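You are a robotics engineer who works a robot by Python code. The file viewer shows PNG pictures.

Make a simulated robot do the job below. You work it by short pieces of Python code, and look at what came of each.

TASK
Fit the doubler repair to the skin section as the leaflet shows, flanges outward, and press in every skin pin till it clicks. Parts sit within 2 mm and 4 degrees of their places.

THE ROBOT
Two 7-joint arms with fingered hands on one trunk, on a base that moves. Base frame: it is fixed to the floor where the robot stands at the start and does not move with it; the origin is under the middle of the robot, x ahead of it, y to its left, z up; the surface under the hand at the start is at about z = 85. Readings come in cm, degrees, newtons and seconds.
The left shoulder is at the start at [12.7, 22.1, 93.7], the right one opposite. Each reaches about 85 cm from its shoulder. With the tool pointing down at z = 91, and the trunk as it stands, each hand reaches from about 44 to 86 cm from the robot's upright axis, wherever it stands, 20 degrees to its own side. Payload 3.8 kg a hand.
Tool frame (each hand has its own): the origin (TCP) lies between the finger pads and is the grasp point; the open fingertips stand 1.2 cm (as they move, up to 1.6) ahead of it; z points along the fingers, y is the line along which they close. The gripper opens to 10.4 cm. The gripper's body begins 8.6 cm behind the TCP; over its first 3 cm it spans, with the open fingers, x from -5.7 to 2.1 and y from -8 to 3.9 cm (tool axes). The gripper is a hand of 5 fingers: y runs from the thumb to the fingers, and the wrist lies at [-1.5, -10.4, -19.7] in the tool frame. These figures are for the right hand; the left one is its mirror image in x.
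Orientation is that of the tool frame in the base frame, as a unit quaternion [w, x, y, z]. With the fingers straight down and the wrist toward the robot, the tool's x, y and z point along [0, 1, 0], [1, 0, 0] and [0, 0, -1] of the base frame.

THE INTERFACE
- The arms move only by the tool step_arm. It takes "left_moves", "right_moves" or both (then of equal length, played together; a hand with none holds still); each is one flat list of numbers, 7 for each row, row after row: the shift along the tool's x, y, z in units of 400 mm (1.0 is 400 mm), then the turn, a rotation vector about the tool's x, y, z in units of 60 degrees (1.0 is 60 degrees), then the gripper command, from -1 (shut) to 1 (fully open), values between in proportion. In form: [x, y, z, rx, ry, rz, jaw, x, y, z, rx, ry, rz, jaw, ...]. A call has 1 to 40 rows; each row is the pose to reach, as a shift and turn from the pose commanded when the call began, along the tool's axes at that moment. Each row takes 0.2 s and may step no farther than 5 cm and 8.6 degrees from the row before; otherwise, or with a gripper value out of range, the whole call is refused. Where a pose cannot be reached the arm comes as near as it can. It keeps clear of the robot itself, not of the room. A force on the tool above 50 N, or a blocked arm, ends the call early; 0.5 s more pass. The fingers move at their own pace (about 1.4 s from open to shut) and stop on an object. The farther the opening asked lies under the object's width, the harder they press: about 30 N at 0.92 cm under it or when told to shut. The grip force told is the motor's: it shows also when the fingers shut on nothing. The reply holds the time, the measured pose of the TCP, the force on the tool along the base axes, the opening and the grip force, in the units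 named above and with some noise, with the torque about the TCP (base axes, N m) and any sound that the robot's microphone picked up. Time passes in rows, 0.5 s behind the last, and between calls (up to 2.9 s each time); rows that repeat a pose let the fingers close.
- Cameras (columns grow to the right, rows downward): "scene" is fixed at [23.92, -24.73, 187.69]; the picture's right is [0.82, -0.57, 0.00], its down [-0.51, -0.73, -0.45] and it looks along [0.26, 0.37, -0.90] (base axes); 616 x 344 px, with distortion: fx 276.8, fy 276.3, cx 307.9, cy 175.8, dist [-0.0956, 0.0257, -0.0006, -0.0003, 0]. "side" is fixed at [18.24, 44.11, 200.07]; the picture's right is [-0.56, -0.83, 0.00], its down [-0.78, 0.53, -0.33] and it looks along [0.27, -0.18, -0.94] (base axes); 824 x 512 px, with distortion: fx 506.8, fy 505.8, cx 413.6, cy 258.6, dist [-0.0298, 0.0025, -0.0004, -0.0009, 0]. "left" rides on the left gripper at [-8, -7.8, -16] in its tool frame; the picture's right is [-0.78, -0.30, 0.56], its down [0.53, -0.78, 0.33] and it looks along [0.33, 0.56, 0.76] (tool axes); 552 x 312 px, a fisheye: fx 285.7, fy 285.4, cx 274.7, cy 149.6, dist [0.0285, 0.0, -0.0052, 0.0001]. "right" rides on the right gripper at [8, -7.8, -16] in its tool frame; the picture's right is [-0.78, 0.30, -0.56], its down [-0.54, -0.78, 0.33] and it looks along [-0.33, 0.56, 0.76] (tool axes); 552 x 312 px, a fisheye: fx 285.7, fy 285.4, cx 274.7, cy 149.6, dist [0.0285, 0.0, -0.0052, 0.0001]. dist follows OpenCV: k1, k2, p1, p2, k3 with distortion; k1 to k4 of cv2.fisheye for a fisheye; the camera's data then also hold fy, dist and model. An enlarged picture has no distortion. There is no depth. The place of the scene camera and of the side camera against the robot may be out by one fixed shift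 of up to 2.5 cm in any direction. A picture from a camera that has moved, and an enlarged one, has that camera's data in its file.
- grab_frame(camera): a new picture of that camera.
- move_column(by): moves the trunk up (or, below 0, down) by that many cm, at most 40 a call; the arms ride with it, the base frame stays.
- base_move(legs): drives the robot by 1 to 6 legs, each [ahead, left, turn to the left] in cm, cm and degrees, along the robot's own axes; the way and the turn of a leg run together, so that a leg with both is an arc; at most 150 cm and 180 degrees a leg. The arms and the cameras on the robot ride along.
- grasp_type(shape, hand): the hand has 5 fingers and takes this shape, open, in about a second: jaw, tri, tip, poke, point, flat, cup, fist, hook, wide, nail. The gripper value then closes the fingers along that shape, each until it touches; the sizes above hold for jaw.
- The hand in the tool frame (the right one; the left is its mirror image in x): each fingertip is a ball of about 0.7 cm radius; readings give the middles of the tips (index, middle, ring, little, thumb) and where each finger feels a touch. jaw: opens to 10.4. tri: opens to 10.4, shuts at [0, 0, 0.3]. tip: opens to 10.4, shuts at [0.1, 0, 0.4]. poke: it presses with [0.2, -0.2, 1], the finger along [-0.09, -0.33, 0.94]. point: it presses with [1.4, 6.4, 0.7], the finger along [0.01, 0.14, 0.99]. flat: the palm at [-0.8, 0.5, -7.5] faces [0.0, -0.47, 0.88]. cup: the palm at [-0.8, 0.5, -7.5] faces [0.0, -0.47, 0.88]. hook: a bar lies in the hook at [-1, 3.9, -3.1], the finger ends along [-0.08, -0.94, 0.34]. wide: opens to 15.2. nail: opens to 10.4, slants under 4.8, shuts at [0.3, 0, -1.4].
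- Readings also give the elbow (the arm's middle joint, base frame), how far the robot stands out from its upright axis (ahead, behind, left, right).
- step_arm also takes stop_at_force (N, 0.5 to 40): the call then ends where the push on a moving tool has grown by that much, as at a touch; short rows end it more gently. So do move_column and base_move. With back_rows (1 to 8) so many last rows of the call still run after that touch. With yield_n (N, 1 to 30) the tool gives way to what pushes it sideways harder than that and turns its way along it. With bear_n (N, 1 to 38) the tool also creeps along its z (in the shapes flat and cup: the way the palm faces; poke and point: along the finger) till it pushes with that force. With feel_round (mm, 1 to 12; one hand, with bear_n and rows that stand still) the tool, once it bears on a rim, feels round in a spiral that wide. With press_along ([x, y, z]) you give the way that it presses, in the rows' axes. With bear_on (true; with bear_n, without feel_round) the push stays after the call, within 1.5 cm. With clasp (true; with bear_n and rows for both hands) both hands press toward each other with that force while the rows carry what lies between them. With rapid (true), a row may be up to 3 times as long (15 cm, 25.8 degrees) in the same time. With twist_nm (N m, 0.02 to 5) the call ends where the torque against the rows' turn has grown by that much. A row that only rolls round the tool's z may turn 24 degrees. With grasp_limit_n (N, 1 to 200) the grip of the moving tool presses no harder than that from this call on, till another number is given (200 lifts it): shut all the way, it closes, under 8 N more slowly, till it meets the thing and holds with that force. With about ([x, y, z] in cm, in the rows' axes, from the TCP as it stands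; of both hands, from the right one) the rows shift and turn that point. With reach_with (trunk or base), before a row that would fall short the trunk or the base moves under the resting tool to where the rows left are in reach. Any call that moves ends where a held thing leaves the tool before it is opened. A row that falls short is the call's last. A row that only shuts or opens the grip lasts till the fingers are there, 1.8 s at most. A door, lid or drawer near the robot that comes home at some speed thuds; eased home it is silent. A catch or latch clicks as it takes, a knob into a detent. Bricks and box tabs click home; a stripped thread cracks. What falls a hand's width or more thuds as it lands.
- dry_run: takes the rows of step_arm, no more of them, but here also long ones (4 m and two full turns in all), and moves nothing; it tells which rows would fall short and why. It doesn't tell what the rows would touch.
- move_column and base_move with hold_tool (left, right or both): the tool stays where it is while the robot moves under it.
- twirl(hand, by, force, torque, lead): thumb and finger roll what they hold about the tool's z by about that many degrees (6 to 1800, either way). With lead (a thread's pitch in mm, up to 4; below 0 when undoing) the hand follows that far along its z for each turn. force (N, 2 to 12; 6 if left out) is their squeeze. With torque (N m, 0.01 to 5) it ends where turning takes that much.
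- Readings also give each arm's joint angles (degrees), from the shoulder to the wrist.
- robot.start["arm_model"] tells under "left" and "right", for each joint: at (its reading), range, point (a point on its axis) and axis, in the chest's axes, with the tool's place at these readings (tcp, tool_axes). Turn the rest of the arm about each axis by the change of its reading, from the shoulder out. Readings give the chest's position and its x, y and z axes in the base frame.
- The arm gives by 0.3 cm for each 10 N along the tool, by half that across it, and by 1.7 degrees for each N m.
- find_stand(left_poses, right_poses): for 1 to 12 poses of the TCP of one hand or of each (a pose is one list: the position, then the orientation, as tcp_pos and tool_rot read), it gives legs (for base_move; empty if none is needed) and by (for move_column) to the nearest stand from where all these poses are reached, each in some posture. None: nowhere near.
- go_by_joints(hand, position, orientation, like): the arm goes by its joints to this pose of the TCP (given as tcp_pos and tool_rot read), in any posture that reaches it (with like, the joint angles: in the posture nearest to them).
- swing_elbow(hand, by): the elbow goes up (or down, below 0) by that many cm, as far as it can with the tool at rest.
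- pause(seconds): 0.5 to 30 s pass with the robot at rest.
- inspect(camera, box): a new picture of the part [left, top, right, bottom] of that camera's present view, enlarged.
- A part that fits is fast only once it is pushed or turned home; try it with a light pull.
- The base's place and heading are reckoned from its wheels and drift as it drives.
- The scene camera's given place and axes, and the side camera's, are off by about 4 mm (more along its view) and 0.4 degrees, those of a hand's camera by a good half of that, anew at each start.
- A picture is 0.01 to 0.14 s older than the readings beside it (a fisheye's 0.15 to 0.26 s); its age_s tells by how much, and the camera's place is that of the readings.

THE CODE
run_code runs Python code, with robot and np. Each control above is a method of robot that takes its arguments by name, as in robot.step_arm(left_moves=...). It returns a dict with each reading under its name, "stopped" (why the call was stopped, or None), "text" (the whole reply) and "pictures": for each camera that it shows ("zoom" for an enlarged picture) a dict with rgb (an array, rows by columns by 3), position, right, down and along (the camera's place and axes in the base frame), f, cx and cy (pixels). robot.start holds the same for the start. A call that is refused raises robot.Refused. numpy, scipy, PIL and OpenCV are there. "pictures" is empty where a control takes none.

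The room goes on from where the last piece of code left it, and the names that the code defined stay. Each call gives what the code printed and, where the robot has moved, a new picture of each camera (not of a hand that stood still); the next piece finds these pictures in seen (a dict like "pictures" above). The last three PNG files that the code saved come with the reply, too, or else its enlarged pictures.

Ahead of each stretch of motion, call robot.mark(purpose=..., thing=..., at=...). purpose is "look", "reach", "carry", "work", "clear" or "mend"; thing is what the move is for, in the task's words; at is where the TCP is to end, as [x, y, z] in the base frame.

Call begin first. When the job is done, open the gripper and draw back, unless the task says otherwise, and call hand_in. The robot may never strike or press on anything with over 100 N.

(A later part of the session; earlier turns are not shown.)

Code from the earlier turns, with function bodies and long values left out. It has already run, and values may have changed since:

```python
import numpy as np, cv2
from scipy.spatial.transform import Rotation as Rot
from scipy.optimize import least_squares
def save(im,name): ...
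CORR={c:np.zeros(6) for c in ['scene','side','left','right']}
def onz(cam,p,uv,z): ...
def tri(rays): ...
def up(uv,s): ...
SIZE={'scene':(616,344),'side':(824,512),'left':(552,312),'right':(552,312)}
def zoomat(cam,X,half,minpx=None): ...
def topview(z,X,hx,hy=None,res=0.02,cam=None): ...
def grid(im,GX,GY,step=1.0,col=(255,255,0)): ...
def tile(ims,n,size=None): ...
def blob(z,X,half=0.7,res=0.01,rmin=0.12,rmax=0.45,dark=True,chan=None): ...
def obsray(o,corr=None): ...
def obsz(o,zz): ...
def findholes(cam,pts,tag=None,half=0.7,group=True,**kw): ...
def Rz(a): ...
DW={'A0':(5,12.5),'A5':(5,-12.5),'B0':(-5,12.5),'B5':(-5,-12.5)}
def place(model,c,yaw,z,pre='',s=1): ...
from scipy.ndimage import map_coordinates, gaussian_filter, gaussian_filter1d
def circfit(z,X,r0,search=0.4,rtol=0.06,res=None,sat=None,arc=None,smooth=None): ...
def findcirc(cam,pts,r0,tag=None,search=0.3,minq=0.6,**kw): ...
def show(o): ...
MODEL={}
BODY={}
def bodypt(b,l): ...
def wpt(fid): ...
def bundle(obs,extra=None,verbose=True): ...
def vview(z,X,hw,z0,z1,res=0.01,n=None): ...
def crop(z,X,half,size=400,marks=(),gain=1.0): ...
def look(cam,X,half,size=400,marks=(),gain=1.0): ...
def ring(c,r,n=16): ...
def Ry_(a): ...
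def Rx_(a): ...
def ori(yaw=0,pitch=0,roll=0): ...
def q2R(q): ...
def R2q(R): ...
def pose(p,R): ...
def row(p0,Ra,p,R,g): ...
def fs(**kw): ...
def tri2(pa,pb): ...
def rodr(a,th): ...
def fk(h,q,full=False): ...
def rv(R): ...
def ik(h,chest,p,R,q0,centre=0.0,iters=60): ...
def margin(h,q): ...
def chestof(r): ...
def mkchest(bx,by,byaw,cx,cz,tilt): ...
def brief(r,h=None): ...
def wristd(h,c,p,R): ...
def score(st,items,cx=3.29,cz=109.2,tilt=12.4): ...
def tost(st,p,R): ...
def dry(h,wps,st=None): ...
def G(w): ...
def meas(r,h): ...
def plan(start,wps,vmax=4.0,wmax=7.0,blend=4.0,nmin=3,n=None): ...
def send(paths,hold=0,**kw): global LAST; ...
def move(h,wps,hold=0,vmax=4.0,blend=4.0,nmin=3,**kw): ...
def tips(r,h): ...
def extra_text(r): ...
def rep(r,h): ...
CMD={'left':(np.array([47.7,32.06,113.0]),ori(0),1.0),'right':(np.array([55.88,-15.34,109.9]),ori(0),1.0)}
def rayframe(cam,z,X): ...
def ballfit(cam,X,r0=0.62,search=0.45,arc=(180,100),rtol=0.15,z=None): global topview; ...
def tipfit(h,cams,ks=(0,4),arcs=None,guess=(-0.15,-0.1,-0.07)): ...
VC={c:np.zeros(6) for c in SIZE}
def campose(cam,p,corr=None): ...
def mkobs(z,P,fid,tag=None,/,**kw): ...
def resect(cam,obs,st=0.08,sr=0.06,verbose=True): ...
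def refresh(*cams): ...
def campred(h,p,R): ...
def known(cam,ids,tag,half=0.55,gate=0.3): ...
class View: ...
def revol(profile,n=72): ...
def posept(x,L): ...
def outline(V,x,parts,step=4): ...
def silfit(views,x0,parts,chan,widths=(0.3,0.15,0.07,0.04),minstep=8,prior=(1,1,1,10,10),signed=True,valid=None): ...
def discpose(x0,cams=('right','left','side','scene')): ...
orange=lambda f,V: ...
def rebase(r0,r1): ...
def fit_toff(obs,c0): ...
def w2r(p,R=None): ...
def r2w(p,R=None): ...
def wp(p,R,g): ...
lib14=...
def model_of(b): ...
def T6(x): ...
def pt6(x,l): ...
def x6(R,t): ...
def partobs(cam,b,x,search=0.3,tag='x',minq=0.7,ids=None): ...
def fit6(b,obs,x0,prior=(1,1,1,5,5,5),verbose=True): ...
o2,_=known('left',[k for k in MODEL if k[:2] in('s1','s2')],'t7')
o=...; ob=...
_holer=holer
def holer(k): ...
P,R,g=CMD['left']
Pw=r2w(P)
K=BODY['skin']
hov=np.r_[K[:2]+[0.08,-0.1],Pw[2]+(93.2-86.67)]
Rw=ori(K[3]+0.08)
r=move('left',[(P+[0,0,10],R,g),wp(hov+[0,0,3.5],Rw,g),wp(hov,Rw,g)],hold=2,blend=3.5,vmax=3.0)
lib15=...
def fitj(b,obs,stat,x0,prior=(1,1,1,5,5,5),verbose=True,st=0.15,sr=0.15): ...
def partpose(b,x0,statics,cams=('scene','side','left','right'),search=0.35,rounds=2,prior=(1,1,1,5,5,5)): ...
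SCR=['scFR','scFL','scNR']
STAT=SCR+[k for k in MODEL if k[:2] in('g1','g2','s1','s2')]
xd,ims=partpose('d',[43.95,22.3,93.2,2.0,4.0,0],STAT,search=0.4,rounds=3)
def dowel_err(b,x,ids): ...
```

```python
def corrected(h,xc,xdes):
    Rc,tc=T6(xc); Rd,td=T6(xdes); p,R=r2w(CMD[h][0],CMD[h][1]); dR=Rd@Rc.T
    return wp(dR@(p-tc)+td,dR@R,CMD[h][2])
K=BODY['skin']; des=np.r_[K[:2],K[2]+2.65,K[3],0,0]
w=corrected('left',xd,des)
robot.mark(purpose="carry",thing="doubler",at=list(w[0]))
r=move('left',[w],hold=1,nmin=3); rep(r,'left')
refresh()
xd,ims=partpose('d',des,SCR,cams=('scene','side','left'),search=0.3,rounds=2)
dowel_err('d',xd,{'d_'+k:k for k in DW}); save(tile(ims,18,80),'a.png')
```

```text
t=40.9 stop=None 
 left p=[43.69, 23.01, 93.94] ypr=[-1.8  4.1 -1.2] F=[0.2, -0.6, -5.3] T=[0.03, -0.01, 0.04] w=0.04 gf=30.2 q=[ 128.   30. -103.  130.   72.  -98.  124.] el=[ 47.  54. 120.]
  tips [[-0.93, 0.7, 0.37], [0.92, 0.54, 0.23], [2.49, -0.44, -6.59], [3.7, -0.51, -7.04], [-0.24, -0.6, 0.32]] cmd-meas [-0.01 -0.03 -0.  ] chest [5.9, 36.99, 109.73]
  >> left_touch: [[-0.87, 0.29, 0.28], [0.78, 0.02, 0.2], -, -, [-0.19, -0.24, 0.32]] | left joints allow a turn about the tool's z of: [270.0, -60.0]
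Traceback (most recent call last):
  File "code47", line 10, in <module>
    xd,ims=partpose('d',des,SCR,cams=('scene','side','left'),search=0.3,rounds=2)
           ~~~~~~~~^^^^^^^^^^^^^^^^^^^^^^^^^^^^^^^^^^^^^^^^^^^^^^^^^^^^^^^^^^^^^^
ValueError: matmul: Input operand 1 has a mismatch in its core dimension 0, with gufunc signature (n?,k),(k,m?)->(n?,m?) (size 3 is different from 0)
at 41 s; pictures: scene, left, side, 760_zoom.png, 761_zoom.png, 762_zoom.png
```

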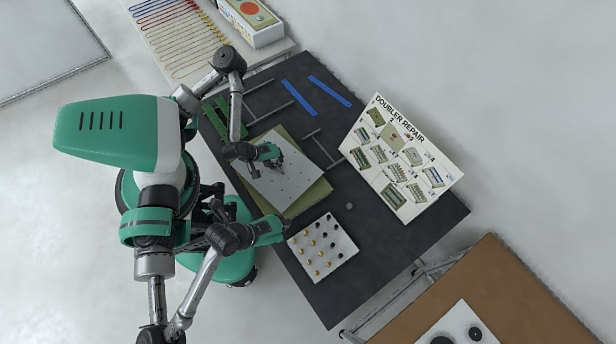

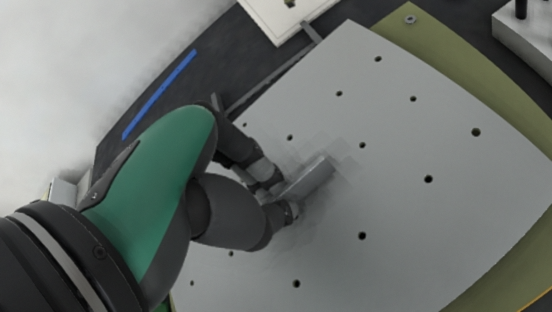

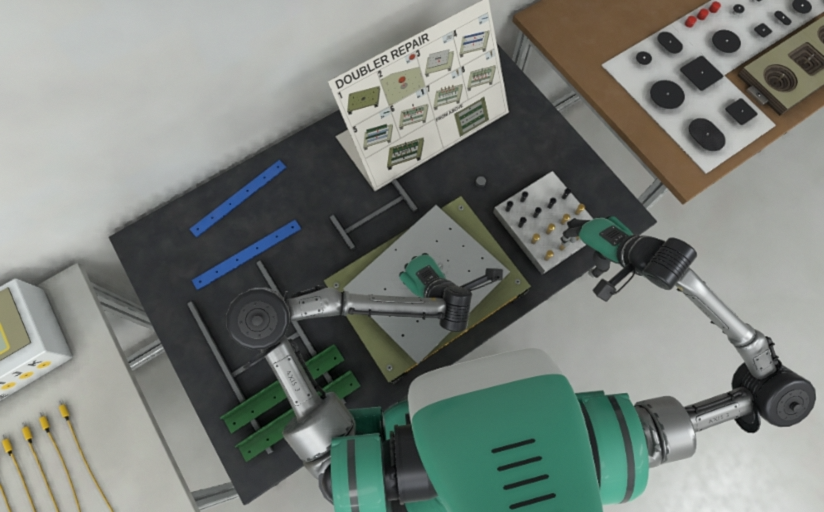

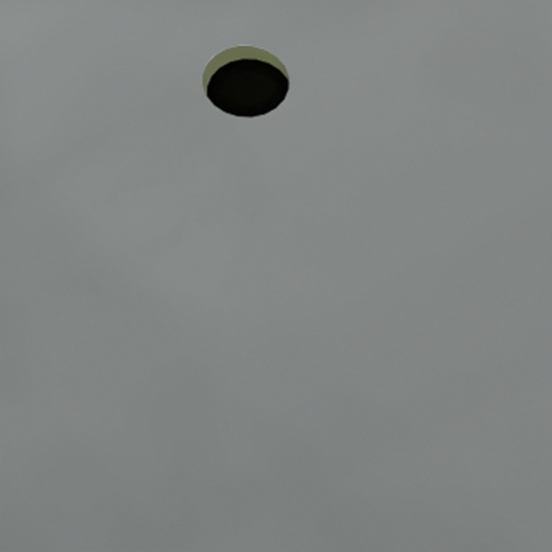

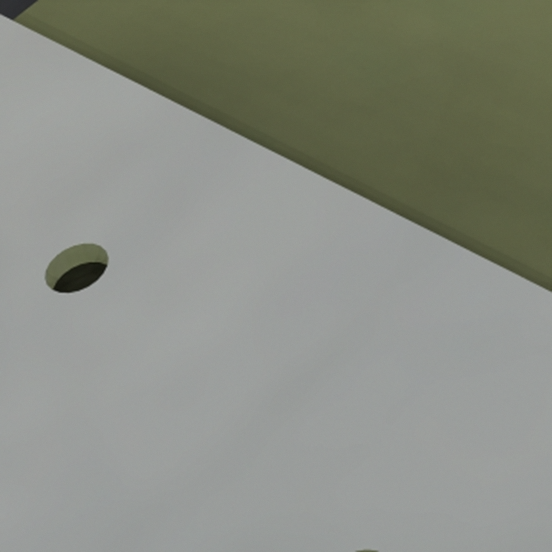

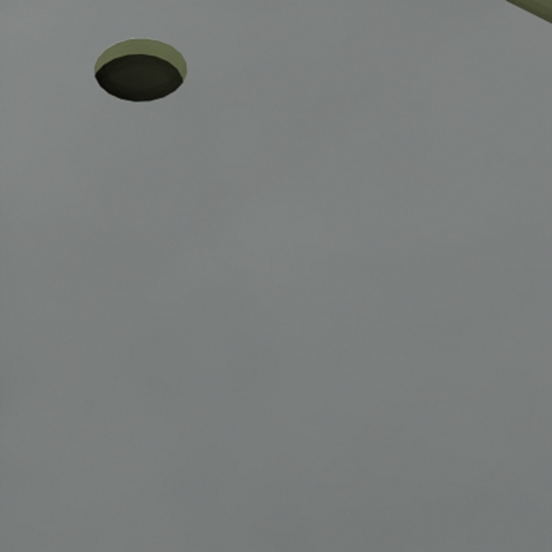

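```python
refresh()
ims=[]
for c in ['scene','side','left','right']:
    z=zoomat(c,des[:3],[14,17,0.1]); im,GX,GY=topview(z,des[:3],15,19,0.05); ims.append(grid(im,GX,GY,5))
save(tile(ims,2),'a.png')
save(tile([look(c,r2w(CMD['left'][0]),3.5,600,gain=1.4) for c in ['left','scene','right']],3),'b.png')
```

```text
at 41 s; pictures: a.png, b.png
```

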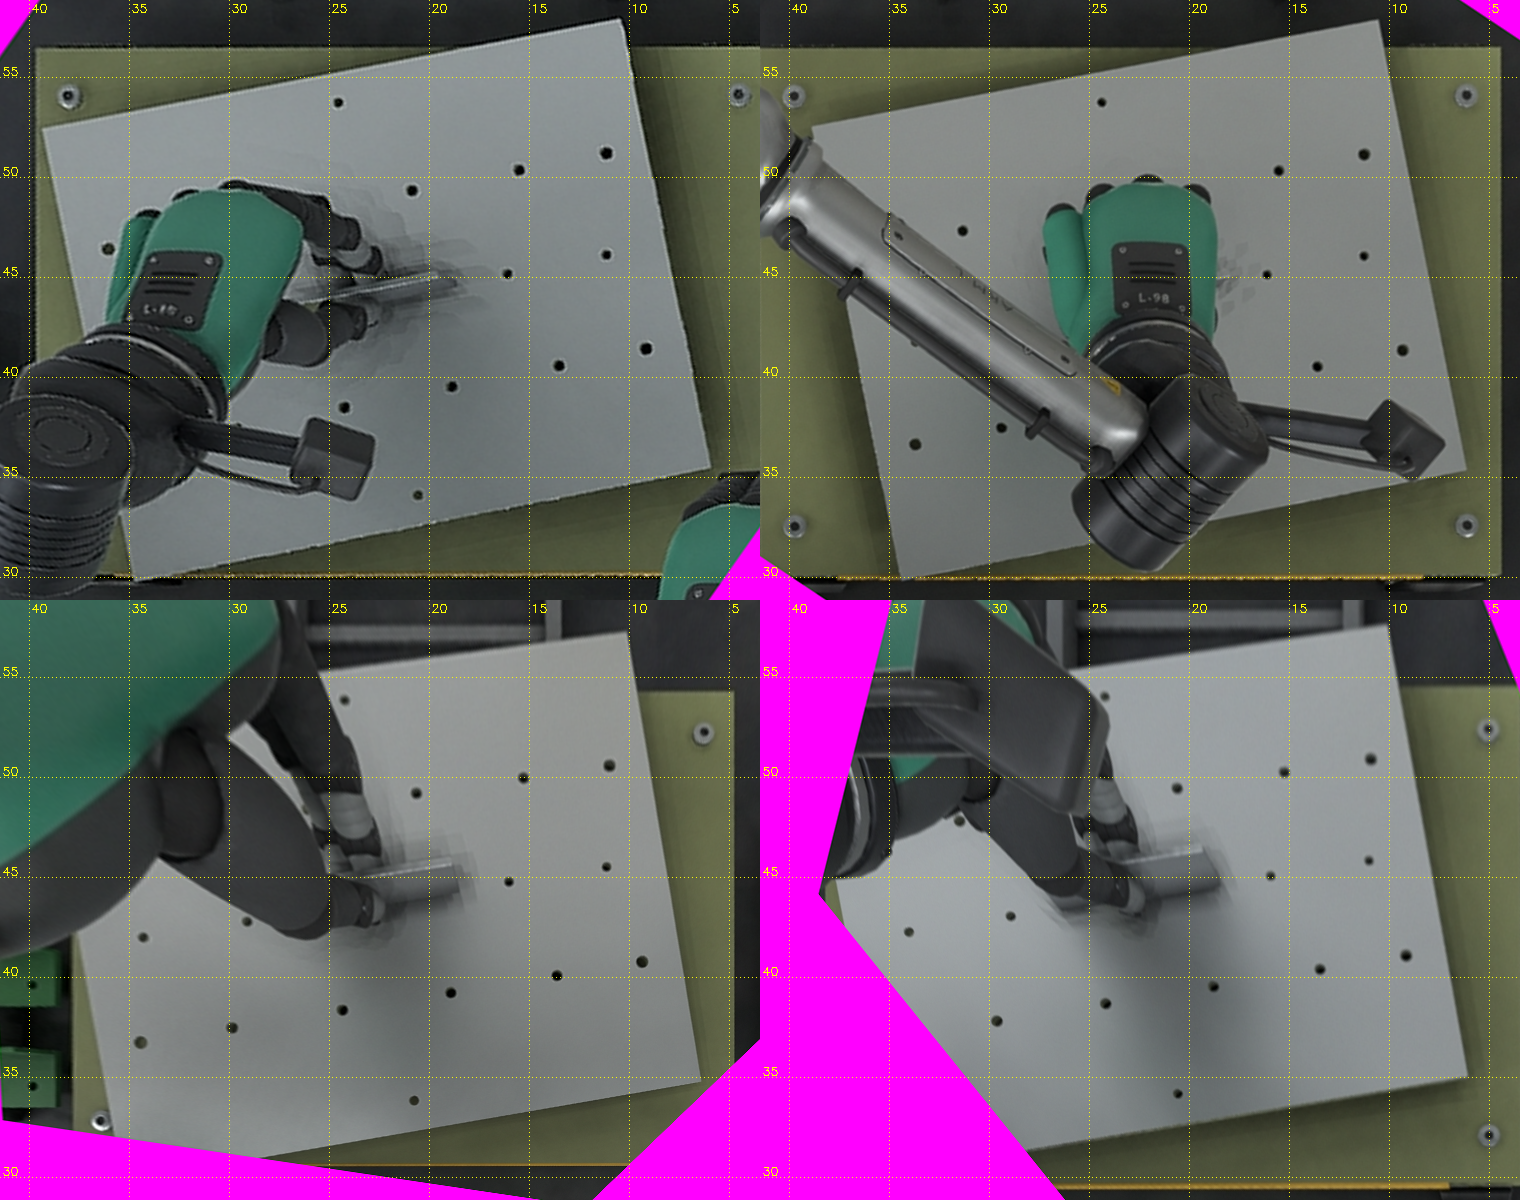

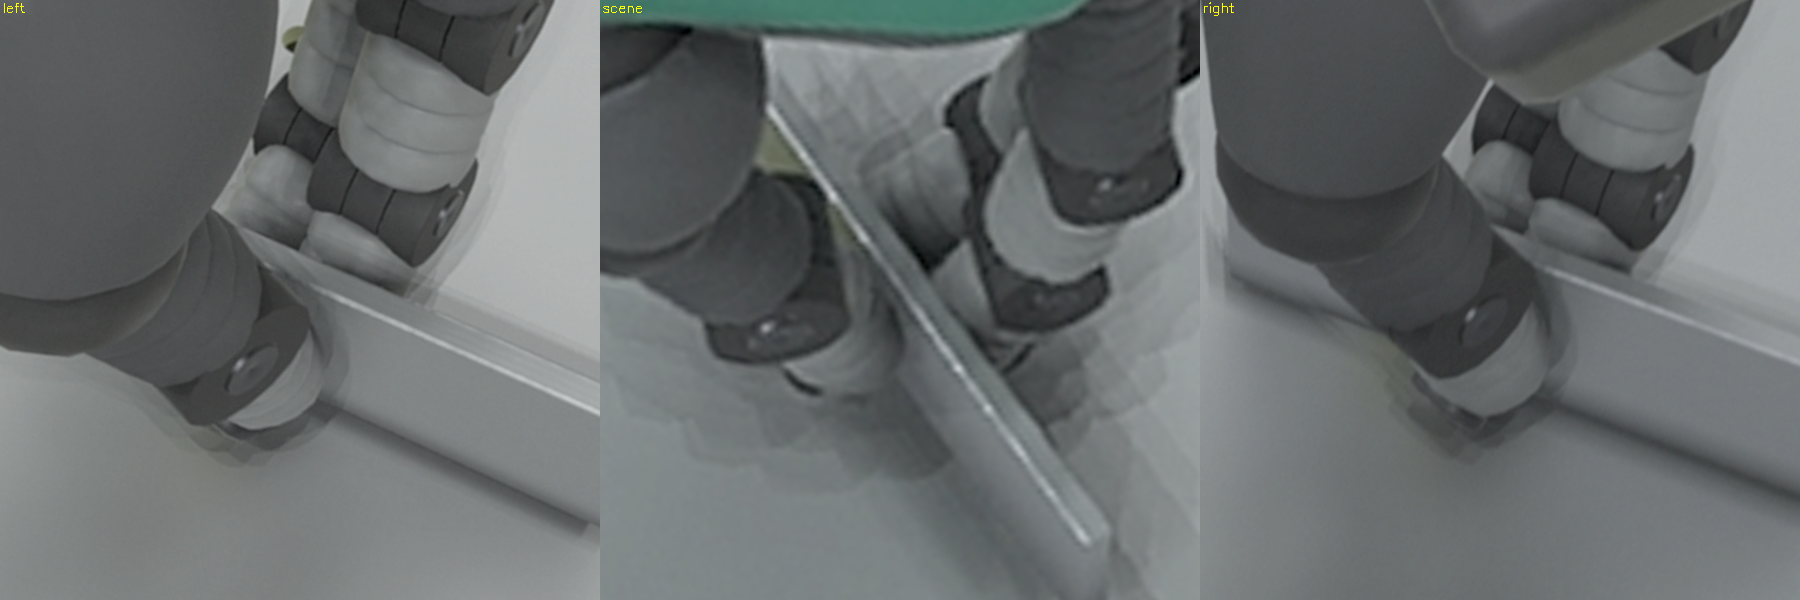

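```python
xd,ims=partpose('d',[43.85,22.5,92.6,11.3,-1.5,0],SCR,cams=('scene','side','left'),search=0.4,rounds=3)
dowel_err('d',xd,{'d_'+k:k for k in DW})
r=robot.pause(seconds=1.0); LAST=r; rep(r,'left')
refresh()
xd2,ims=partpose('d',xd,SCR,cams=('scene','side','left'),search=0.4,rounds=2)
dowel_err('d',xd2,{'d_'+k:k for k in DW}); save(tile(ims,18,80),'a.png')
```

```text
pose d [43.86  22.461 92.734 11.249 -0.231  1.717] sd [0.005 0.004 0.012 0.025 0.086 0.081]
    scene d_F0:0.018 d_N0:0.042 d_M4:0.060 d_B2:0.014 d_A3:0.030 d_B3:0.047 d_A4:0.035 d_A0:0.044 d_A5:0.046 
    side d_F0:0.014 d_M3:0.007 d_M4:0.011 d_A1:0.014 d_A4:0.006 d_B4:0.005 d_A5:0.018 d_B0:0.009 d_B5:0.015 
    left d_F0:0.117 d_M1:0.102 d_M2:0.006 d_M3:0.217 d_B2:0.112 d_A3:0.123 d_B3:0.209 scFR:0.004 ('| view', array([ 0.17,  0.03, -0.16]), array([ 0.02, -0.11,  0.49]))
   d_A0 hole-dowel [-2.51  0.71  3.17]
   d_A5 hole-dowel [2.33 1.2  2.42]
   d_B0 hole-dowel [-2.32 -1.23  3.13]
   d_B5 hole-dowel [ 2.52 -0.74  2.38]
t=41.9 stop=None 
 left p=[43.69, 23.02, 93.94] ypr=[-1.8  4.1 -1.2] F=[-0.1, 0.6, -5.5] T=[0.01, 0.01, 0.01] w=0.05 gf=29.8 q=[ 128.   30. -103.  130.   72.  -98.  124.] el=[ 47.  54. 120.]
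  tips [[-0.96, 0.74, 0.29], [0.75, 0.64, 0.31], [2.49, -0.44, -6.59], [3.7, -0.51, -7.04], [-0.19, -0.6, 0.36]] cmd-meas [-0.01 -0.04 -0.  ] chest [5.91, 36.99, 109.73]
  >> left_mean force: [0.06, -0.33, -5.6] | left_touch: [[-1.12, 0.27, 0.31], [0.84, 0.18, 0.37], -, -, [-0.16, -0.16, 0.24]] | right_mean force: [0.2, 0.04, 0.15]
Traceback (most recent call last):
  File "code49", line 6, in <module>
    xd2,ims=partpose('d',xd,SCR,cams=('scene','side','left'),search=0.4,rounds=2)
            ~~~~~~~~^^^^^^^^^^^^^^^^^^^^^^^^^^^^^^^^^^^^^^^^^^^^^^^^^^^^^^^^^^^^^
ValueError: matmul: Input operand 1 has a mismatch in its core dimension 0, with gufunc signature (n?,k),(k,m?)->(n?,m?) (size 3 is different from 0)
at 42 s; pictures: scene, side, 873_zoom.png, 874_zoom.png, 875_zoom.png
```

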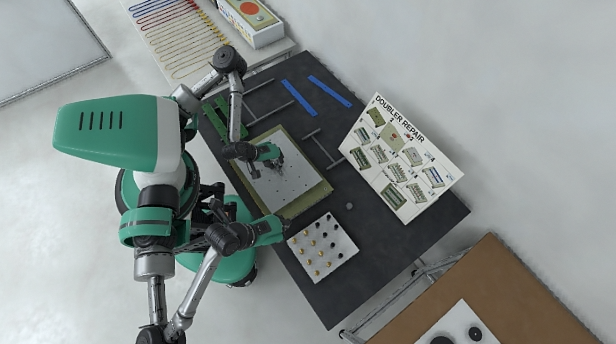

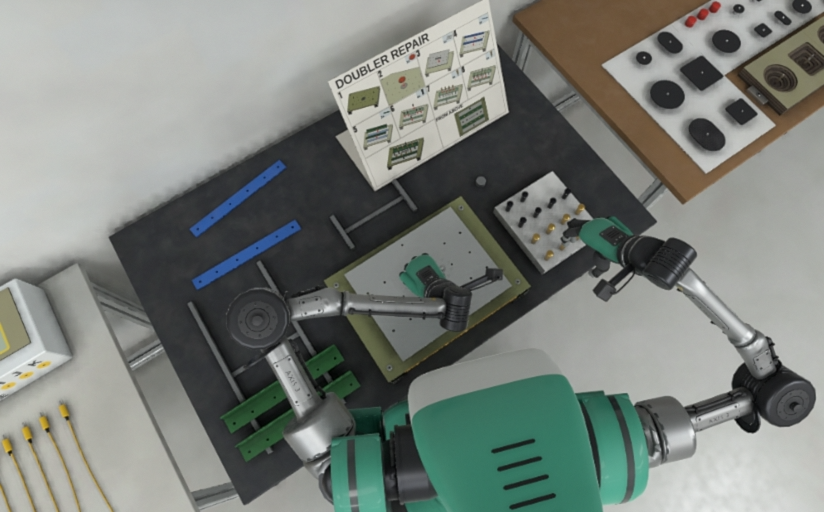

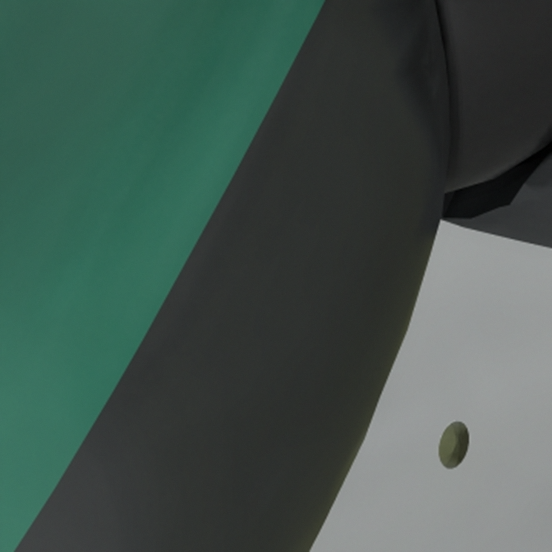

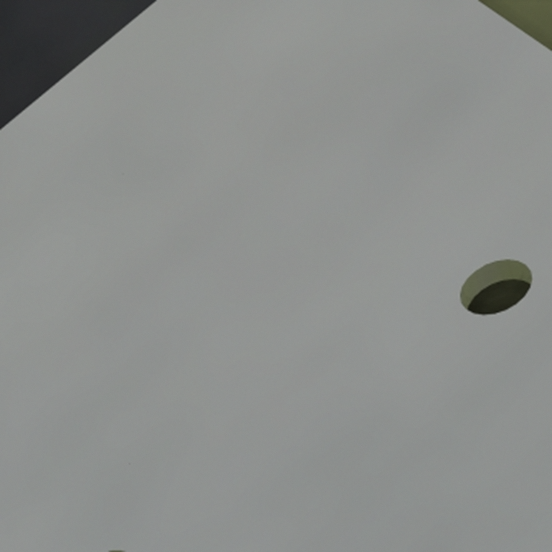

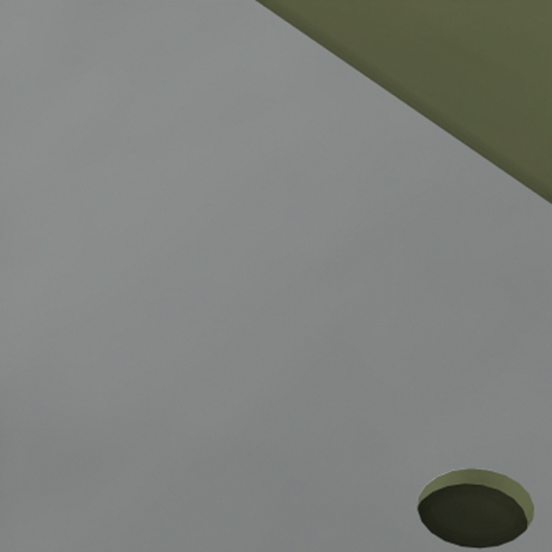

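```python
def plate_coarse(cam='scene',zt=92.7):
    X=np.r_[BODY['skin'][:2],zt]
    z=zoomat(cam,X,[15,18,0.1]); im,GX,GY=topview(z,X,16,20,0.05)
    g=gaussian_filter(im.astype(np.float32).mean(2),1.0); dk=gaussian_filter(g,7)-gaussian_filter(g,2)
    L=np.array(list(model_of('d').values())); best=(-1e9,)
    for a in np.arange(-20,20.01,0.25):
        Q=L@Rz(a).T
        d=np.arange(-0.8,0.81,0.05); DX,DY=np.meshgrid(d,d,indexing='ij')
        ii=(GX[0,0]-(X[0]+DX[...,None]+Q[:,0]))/0.05; jj=(GY[0,0]-(X[1]+DY[...,None]+Q[:,1]))/0.05
        s=np.clip(map_coordinates(dk,[ii,jj],order=1),0,40).sum(-1); k=np.unravel_index(s.argmax(),s.shape)
        if s[k]>best[0]: best=(s[k],a,X[0]+DX[k],X[1]+DY[k])
    return np.array([best[2],best[3],zt,best[1],0,0]),z['age_s']
refresh(); print(LAST['t'],plate_coarse('scene'),plate_coarse('side'))
for i in range(4):
    r=robot.pause(seconds=0.5); LAST=r; refresh(); print(r['t'],plate_coarse('scene'),plate_coarse('side'),r['left_fingertips'][0],r['left_fingertips'][1],r['left_fingertips'][4],r['left_gripper_force'])
save(tile([look('scene',des[:3],18,500)],1),'a.png')
```

```text
41.9 (array([43.757, 22.327, 92.7  ,  1.75 ,  0.   ,  0.   ]), 0.097) (array([43.857, 22.377, 92.7  ,  1.25 ,  0.   ,  0.   ]), 0.081)
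42.4 (array([43.707, 22.327, 92.7  ,  1.75 ,  0.   ,  0.   ]), 0.071) (array([43.857, 22.377, 92.7  ,  1.5  ,  0.   ,  0.   ]), 0.055) [-0.96, 0.74, 0.29] [0.75, 0.64, 0.31] [-0.19, -0.6, 0.36] 29.9
42.9 (array([43.757, 22.327, 92.7  ,  2.   ,  0.   ,  0.   ]), 0.045) (array([43.857, 22.377, 92.7  ,  1.5  ,  0.   ,  0.   ]), 0.096) [-0.96, 0.74, 0.29] [0.75, 0.64, 0.31] [-0.19, -0.6, 0.36] 29.7
43.4 (array([43.757, 22.327, 92.7  ,  2.   ,  0.   ,  0.   ]), 0.086) (array([43.857, 22.377, 92.7  ,  1.5  ,  0.   ,  0.   ]), 0.07) [-0.96, 0.74, 0.29] [0.75, 0.64, 0.31] [-0.19, -0.6, 0.36] 29.4
43.9 (array([43.707, 22.327, 92.7  ,  1.75 ,  0.   ,  0.   ]), 0.06) (array([43.857, 22.377, 92.7  ,  1.5  ,  0.   ,  0.   ]), 0.111) [-0.96, 0.74, 0.29] [0.75, 0.64, 0.31] [-0.19, -0.6, 0.36] 30.1
at 44 s; pictures: scene, side, a.png
```

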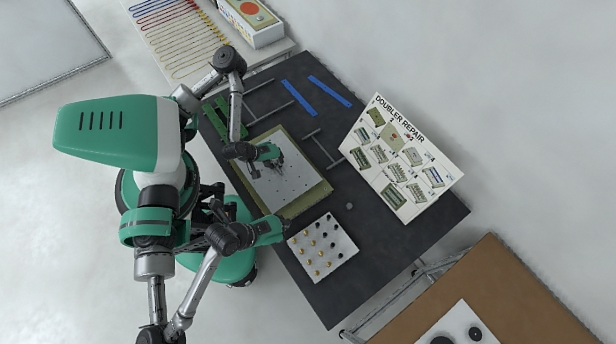

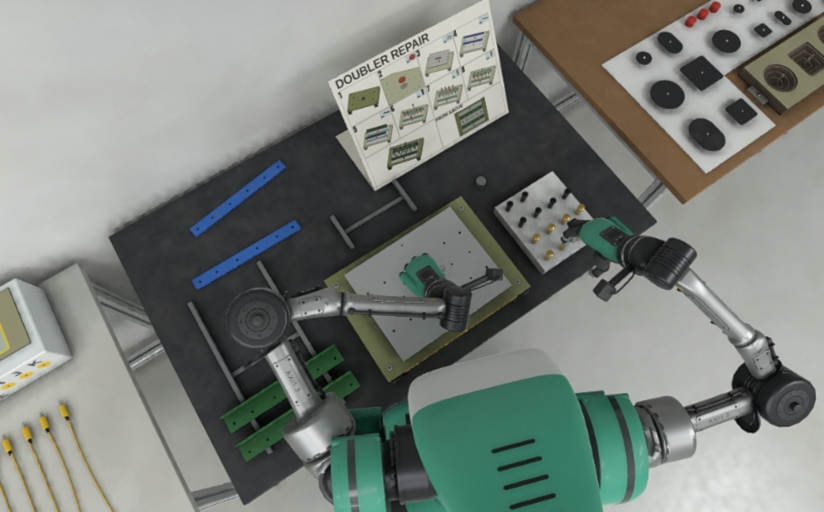

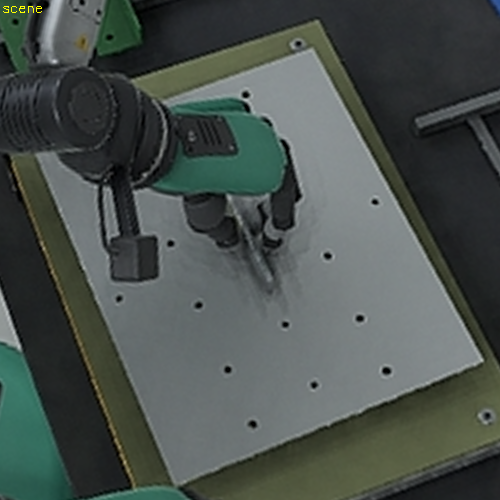

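```python
x0,_=plate_coarse('side'); x0[:2]=[43.8,22.35]; x0[3]=1.6; x0[4]=1.0; x0[5]=1.2
xd,ims=partpose('d',x0,SCR,cams=('scene','side','left'),search=0.4,rounds=3)
dowel_err('d',xd,{'d_'+k:k for k in DW}); save(tile(ims,18,80),'a.png'); rep(LAST,'left')
```

```text
pose d [43.777 22.394 92.658  1.386 -0.801  0.077] sd [0.004 0.003 0.01  0.017 0.066 0.051]
    scene d_F0:0.003 d_N0:0.009 d_A3:0.004 d_A0:0.007 d_A5:0.007 d_B5:0.008 
    side d_F0:0.004 d_M3:0.004 d_M4:0.011 d_A1:0.005 d_B1:0.017 d_A4:0.004 d_B4:0.013 d_A0:0.010 d_A5:0.009 d_B0:0.008 d_B5:0.002 
    left d_F0:0.003 d_M1:0.002 d_M3:0.003 d_M4:0.001 d_B2:0.001 d_A3:0.002 d_B3:0.003 d_A4:0.001 d_B4:0.035 d_A5:0.004 d_B5:0.003 scFR:0.006 ('| view', array([ 0.22,  0.23, -0.04]), array([0.05, 0.01, 0.05]))
   d_A0 hole-dowel [-0.36  0.03  2.79]
   d_A5 hole-dowel [0.2  0.03 2.76]
   d_B0 hole-dowel [-0.36 -0.2   2.65]
   d_B5 hole-dowel [ 0.21 -0.19  2.62]
t=43.9 stop=None 
 left p=[43.69, 23.01, 93.95] ypr=[-1.8  4.1 -1.2] F=[0.6, -0.2, -5.8] T=[0.04, -0.01, 0.0] w=0.05 gf=30.1 q=[ 128.   30. -103.  130.   72.  -98.  124.] el=[ 47.  54. 120.]
  tips [[-0.96, 0.74, 0.29], [0.75, 0.64, 0.31], [2.49, -0.44, -6.59], [3.7, -0.51, -7.04], [-0.19, -0.6, 0.36]] cmd-meas [-0.01 -0.03 -0.01] chest [5.91, 36.99, 109.73]
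  >> left_mean force: [-0.3, 0.09, -5.47] | left_touch: [[-1.09, 0.28, 0.25], [0.76, 0.29, 0.29], -, -, [-0.1, -0.23, 0.26]] | right_mean force: [0.08, -0.12, -0.06]
at 44 s; pictures: a.png
```

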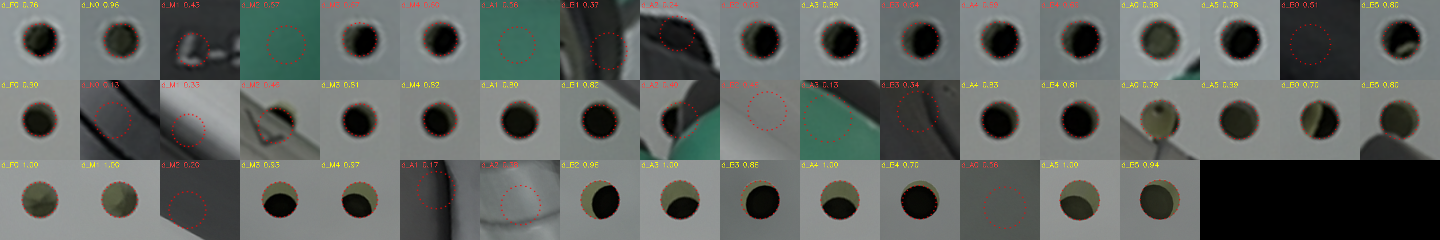

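```python
des=np.r_[K[:2],K[2]+2.52,K[3],0,0]
w=corrected('left',xd,des)
robot.mark(purpose="carry",thing="doubler",at=list(w[0]))
r=move('left',[w],hold=2,nmin=6); rep(r,'left')
refresh()
x0,_=plate_coarse('side',des[2]); print(x0); x0[:2]=des[:2]
xd,ims=partpose('d',x0,SCR,cams=('scene','side','left'),search=0.35,rounds=2)
dowel_err('d',xd,{'d_'+k:k for k in DW}); save(tile(ims,18,80),'a.png')
```

```text
t=45.6 stop=None 
 left p=[43.75, 22.95, 93.84] ypr=[-3.1  3.4 -1.4] F=[0.4, 0.3, -6.2] T=[0.04, -0.01, -0.01] w=0.06 gf=30.0 q=[ 127.   31. -103.  130.   72.  -97.  122.] el=[ 47.  54. 120.]
  tips [[-1.14, 0.68, 0.33], [0.85, 0.58, 0.31], [2.49, -0.44, -6.59], [3.7, -0.51, -7.04], [-0.19, -0.59, 0.22]] cmd-meas [ 0.04  0.11 -0.09] chest [5.91, 36.99, 109.73]
  >> left_mean force: [-0.02, -0.43, -5.36] | left_touch: [[-1.08, 0.26, 0.23], [0.92, 0.27, 0.26], -, -, [-0.05, -0.21, 0.29]] | right_mean force: [-0.17, 0.25, 0.0] | left joints allow a turn about the tool's z of: [270.0, -100.0]
[44.007 22.577 92.476 -2.5    0.     0.   ]
pose d [43.918 22.478 92.407 -2.394  0.134  0.317] sd [0.004 0.004 0.012 0.023 0.079 0.064]
    scene d_F0:0.013 d_N0:0.008 d_A4:0.004 d_B4:0.017 d_A0:0.017 d_A5:0.006 d_B5:0.029 
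    side d_F0:0.003 d_M3:0.006 d_M4:0.010 d_A1:0.015 d_A4:0.005 d_A0:0.016 d_A5:0.015 d_B0:0.016 
    left d_F0:0.008 d_M1:0.014 d_M3:0.009 d_M4:0.005 d_B1:0.007 d_B2:0.012 d_A3:0.003 d_B3:0.018 d_A4:0.003 d_B4:0.026 d_A5:0.013 d_B5:0.014 scFR:0.342 ('| view', array([ 0.04,  0.35, -0.05]), array([-0.01,  0.16, -1.1 ]))
   d_A0 hole-dowel [ 0.6  -0.23  2.51]
   d_A5 hole-dowel [-0.48 -0.2   2.37]
   d_B0 hole-dowel [0.61 0.21 2.53]
   d_B5 hole-dowel [-0.48  0.23  2.39]
at 46 s; pictures: scene, side, a.png
```

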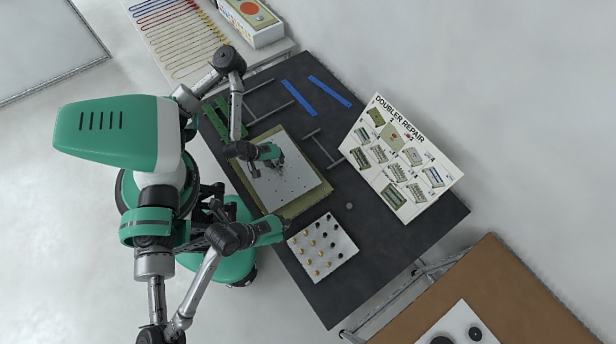

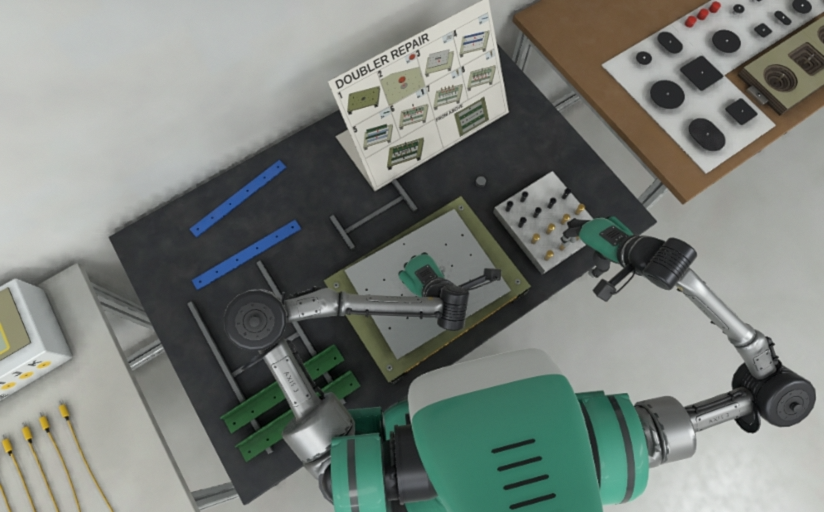

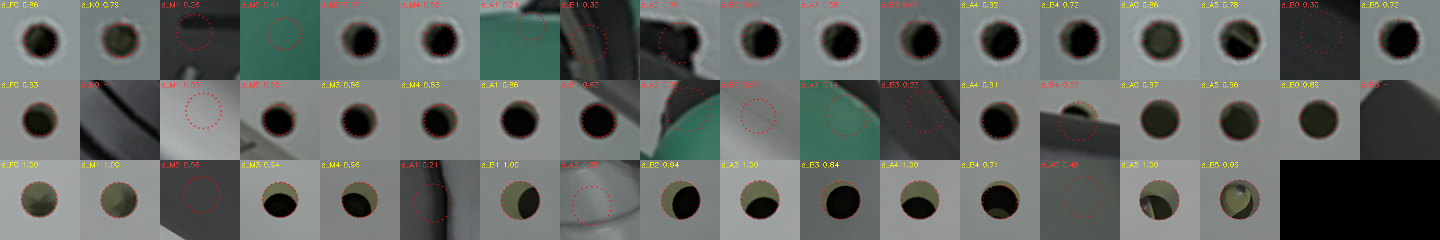

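```python
r=robot.pause(seconds=1.0); LAST=r; rep(r,'left')
refresh()
x0,_=plate_coarse('side',des[2]); print(x0); x0[:2]=des[:2]; x0[2]=92.42
xd,ims=partpose('d',x0,SCR,cams=('scene','side','left'),search=0.35,rounds=2)
dowel_err('d',xd,{'d_'+k:k for k in DW}); save(tile(ims,18,80),'a.png')
```

```text
t=46.6 stop=None 
 left p=[43.74, 22.95, 93.85] ypr=[-3.1  3.4 -1.4] F=[0.4, 0.3, -5.9] T=[0.02, 0.02, -0.02] w=0.06 gf=29.7 q=[ 127.   31. -103.  130.   72.  -97.  122.] el=[ 47.  54. 120.]
  tips [[-1.14, 0.68, 0.33], [0.85, 0.58, 0.31], [2.49, -0.44, -6.59], [3.7, -0.51, -7.04], [-0.19, -0.59, 0.22]] cmd-meas [ 0.05  0.11 -0.1 ] chest [5.91, 36.99, 109.73]
  >> left_mean force: [-0.07, -0.05, -5.41] | left_touch: [[-1.21, 0.17, 0.34], [0.9, 0.27, 0.22], -, -, [-0.07, -0.2, 0.32]] | right_mean force: [-0.02, 0.22, 0.02]
[44.007 22.577 92.476 -2.5    0.     0.   ]
pose d [43.918 22.484 92.412 -2.347  0.204  0.397] sd [0.004 0.004 0.011 0.02  0.069 0.053]
    scene d_F0:0.006 d_N0:0.015 d_B2:0.007 d_A4:0.006 d_B4:0.011 d_A0:0.008 d_B5:0.019 
    side d_F0:0.004 d_M3:0.002 d_M4:0.006 d_A1:0.011 d_A4:0.004 d_A0:0.011 d_A5:0.010 d_B0:0.012 
    left d_F0:0.002 d_M1:0.005 d_M3:0.004 d_M4:0.003 d_B1:0.001 d_B2:0.004 d_A3:0.002 d_B3:0.008 d_A4:0.001 d_B4:0.030 d_A5:0.008 d_B5:0.006 scFR:0.005 ('| view', array([ 0.11,  0.18, -0.06]), array([-0.06,  0.04, -0.08]))
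   d_A0 hole-dowel [ 0.59 -0.22  2.53]
   d_A5 hole-dowel [-0.47 -0.19  2.35]
   d_B0 hole-dowel [0.6  0.21 2.56]
   d_B5 hole-dowel [-0.47  0.23  2.39]
at 47 s; pictures: scene, side, a.png
```

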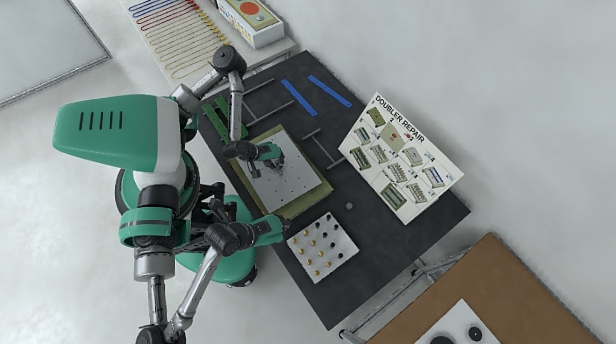

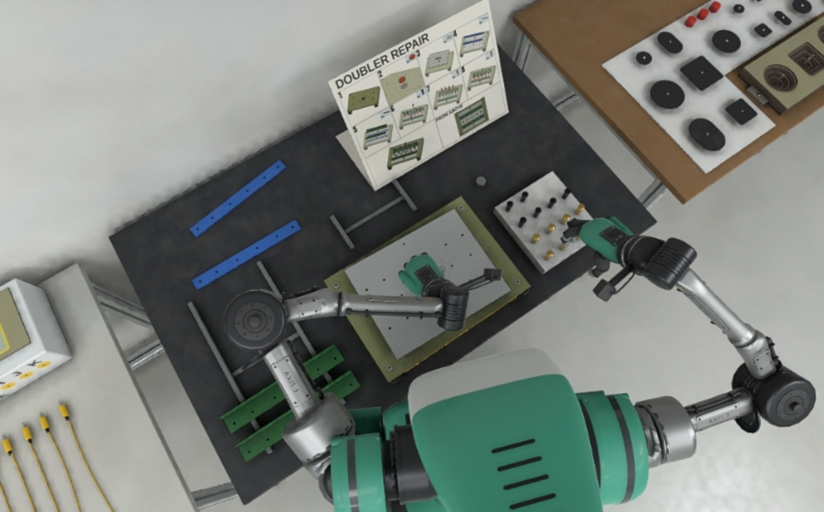

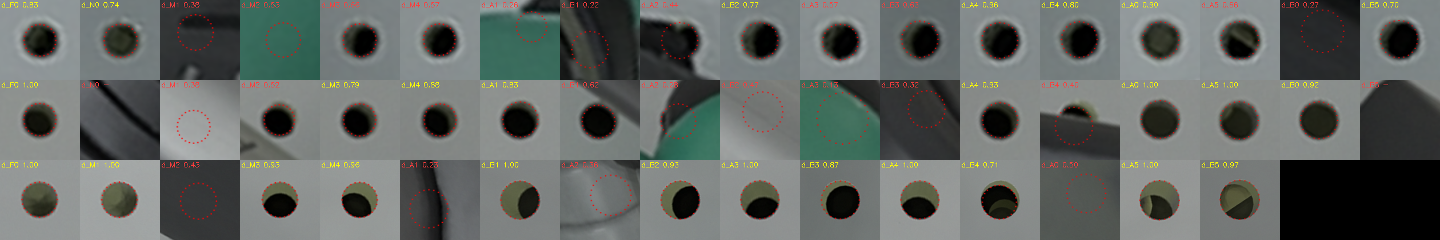

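```python
des=np.r_[K[:2],xd[2]+0.06,K[3]-0.3,xd[4],xd[5]]
w=corrected('left',xd,des)
robot.mark(purpose="carry",thing="doubler",at=list(w[0]))
r=move('left',[w],hold=3,nmin=9); rep(r,'left')
refresh()
x0,_=plate_coarse('side',des[2]); print(x0); x0[:2]=des[:2]
xd,ims=partpose('d',x0,SCR,cams=('scene','side','left'),search=0.35,rounds=2)
dowel_err('d',xd,{'d_'+k:k for k in DW}); save(tile(ims,18,80),'a.png')
```

```text
t=49.2 stop=None 
 left p=[43.79, 23.06, 93.77] ypr=[-0.9  3.3 -1.4] F=[0.6, -0.1, -4.7] T=[0.0, -0.03, 0.02] w=0.12 gf=29.7 q=[ 127.   30. -103.  129.   72.  -98.  124.] el=[ 47.  54. 120.]
  tips [[-0.79, 0.72, 0.18], [0.85, 0.58, 0.31], [2.49, -0.44, -6.59], [3.7, -0.51, -7.04], [-0.04, -0.66, 0.23]] cmd-meas [-0.07 -0.01  0.04] chest [5.91, 36.99, 109.73]
  >> left_mean force: [-0.27, 0.38, -5.04] | left_touch: [[-0.83, 0.24, 0.3], [0.88, 0.17, 0.32], -, -, [0.03, -0.23, 0.28]] | right_mean force: [0.0, 0.07, -0.13] | left joints allow a turn about the tool's z of: [270.0, -60.0]
[44.057 22.627 92.472  1.5    0.     0.   ]
pose d [43.971 22.634 92.456  1.678  0.362  0.612] sd [0.004 0.004 0.012 0.021 0.073 0.056]
    scene d_F0:0.010 d_N0:0.006 d_A4:0.012 d_A0:0.011 d_A5:0.004 
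    side d_F0:0.005 d_M3:0.004 d_M4:0.008 d_A1:0.006 d_B1:0.023 d_A4:0.009 d_B4:0.012 d_A5:0.013 d_B0:0.005 
    left d_F0:0.003 d_M1:0.003 d_M3:0.002 d_M4:0.004 d_B1:0.001 d_B2:0.001 d_A3:0.001 d_B3:0.002 d_A4:0.003 d_A5:0.005 d_B5:0.006 scFR:0.017 ('| view', array([0.2 , 0.07, 0.07]), array([-0.02,  0.1 ,  0.11]))
   d_A0 hole-dowel [-0.23  0.29  2.6 ]
   d_A5 hole-dowel [0.46 0.3  2.34]
   d_B0 hole-dowel [-0.23  0.01  2.67]
   d_B5 hole-dowel [0.46 0.02 2.4 ]
at 49 s; pictures: scene, side, a.png
```

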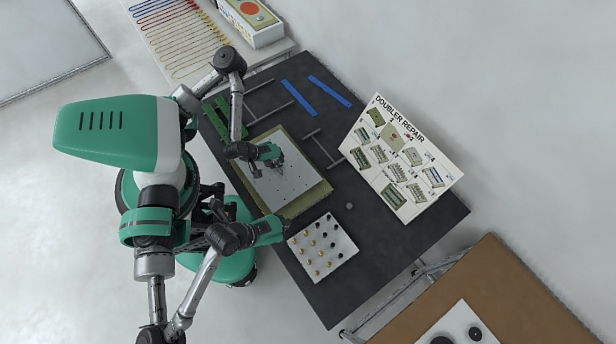

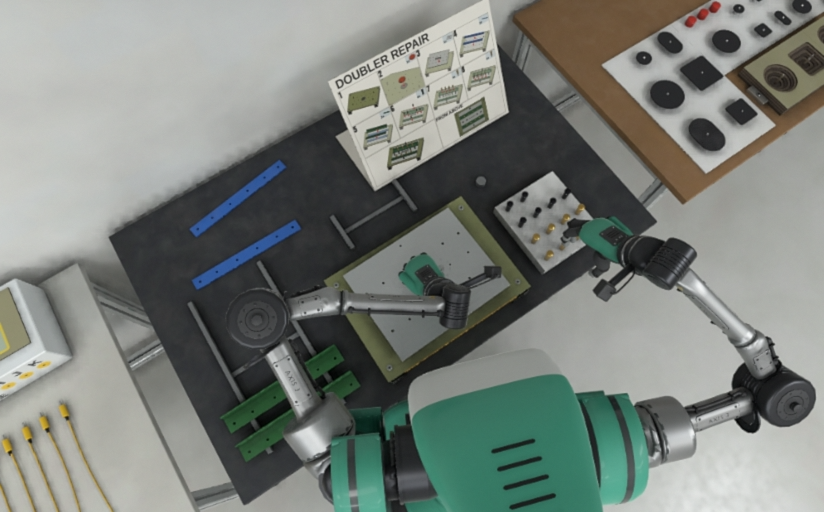

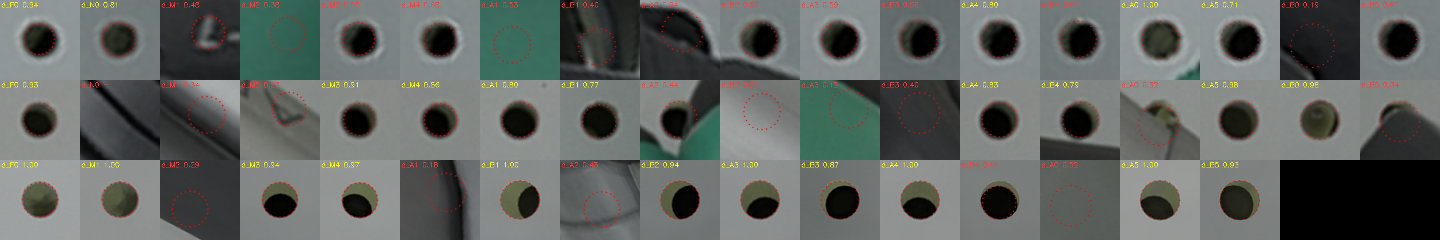

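```python
des=np.r_[K[:2]+[0.02,0.03],xd[2]+0.10,xd[3]-0.7,xd[4],xd[5]]
w=corrected('left',xd,des)
robot.mark(purpose="carry",thing="doubler",at=list(w[0]))
r=move('left',[w],hold=3,nmin=5); rep(r,'left')
refresh()
x0,_=plate_coarse('side',des[2]); print(x0); x0[:2]=des[:2]
xd,ims=partpose('d',x0,SCR,cams=('scene','side','left'),search=0.35,rounds=2)
dowel_err('d',xd,{'d_'+k:k for k in DW}); save(tile(ims,18,80),'a.png')
```

```text
t=51.0 stop=None 
 left p=[43.61, 22.88, 93.9] ypr=[-2.   3.2 -1.3] F=[0.3, -0.5, -5.6] T=[-0.01, 0.01, 0.02] w=0.1 gf=30.1 q=[ 127.   30. -103.  129.   72.  -98.  123.] el=[ 47.  54. 120.]
  tips [[-0.75, 0.66, 0.23], [0.78, 0.75, 0.3], [2.49, -0.44, -6.59], [3.7, -0.51, -7.04], [0.39, -0.63, 0.24]] cmd-meas [0.01 0.05 0.01] chest [5.91, 37.0, 109.73]
  >> left_mean force: [0.05, 0.04, -5.27] | left_touch: [[-0.79, 0.09, 0.37], [0.98, 0.38, 0.34], -, -, [0.28, -0.05, 0.18]] | right_mean force: [0.31, -0.04, 0.05] | left joints allow a turn about the tool's z of: [270.0, -100.0]
[ 43.857  22.977  92.556 -11.      0.      0.   ]
pose d [ 43.829  22.853  92.536 -11.208   1.125   0.351] sd [0.004 0.004 0.011 0.026 0.093 0.073]
    scene d_F0:0.007 d_N0:0.011 d_A1:0.012 d_B3:0.014 d_A4:0.008 d_A0:0.010 
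    side d_F0:0.007 d_M2:0.009 d_M3:0.008 d_M4:0.009 d_A1:0.013 d_A4:0.011 d_A0:0.012 d_A5:0.025 d_B0:0.016 
    left d_B1:0.137 d_B2:0.003 d_A3:0.252 d_B3:0.142 d_B0:0.249 scFR:0.001 ('| view', array([0.1 , 0.12, 0.01]), array([ 0.01, -0.07,  0.33]))
   d_A0 hole-dowel [ 2.33 -0.84  2.56]
   d_A5 hole-dowel [-2.58 -0.36  2.41]
   d_B0 hole-dowel [2.52 1.12 2.75]
   d_B5 hole-dowel [-2.38  1.59  2.6 ]
at 51 s; pictures: scene, side, a.png
```

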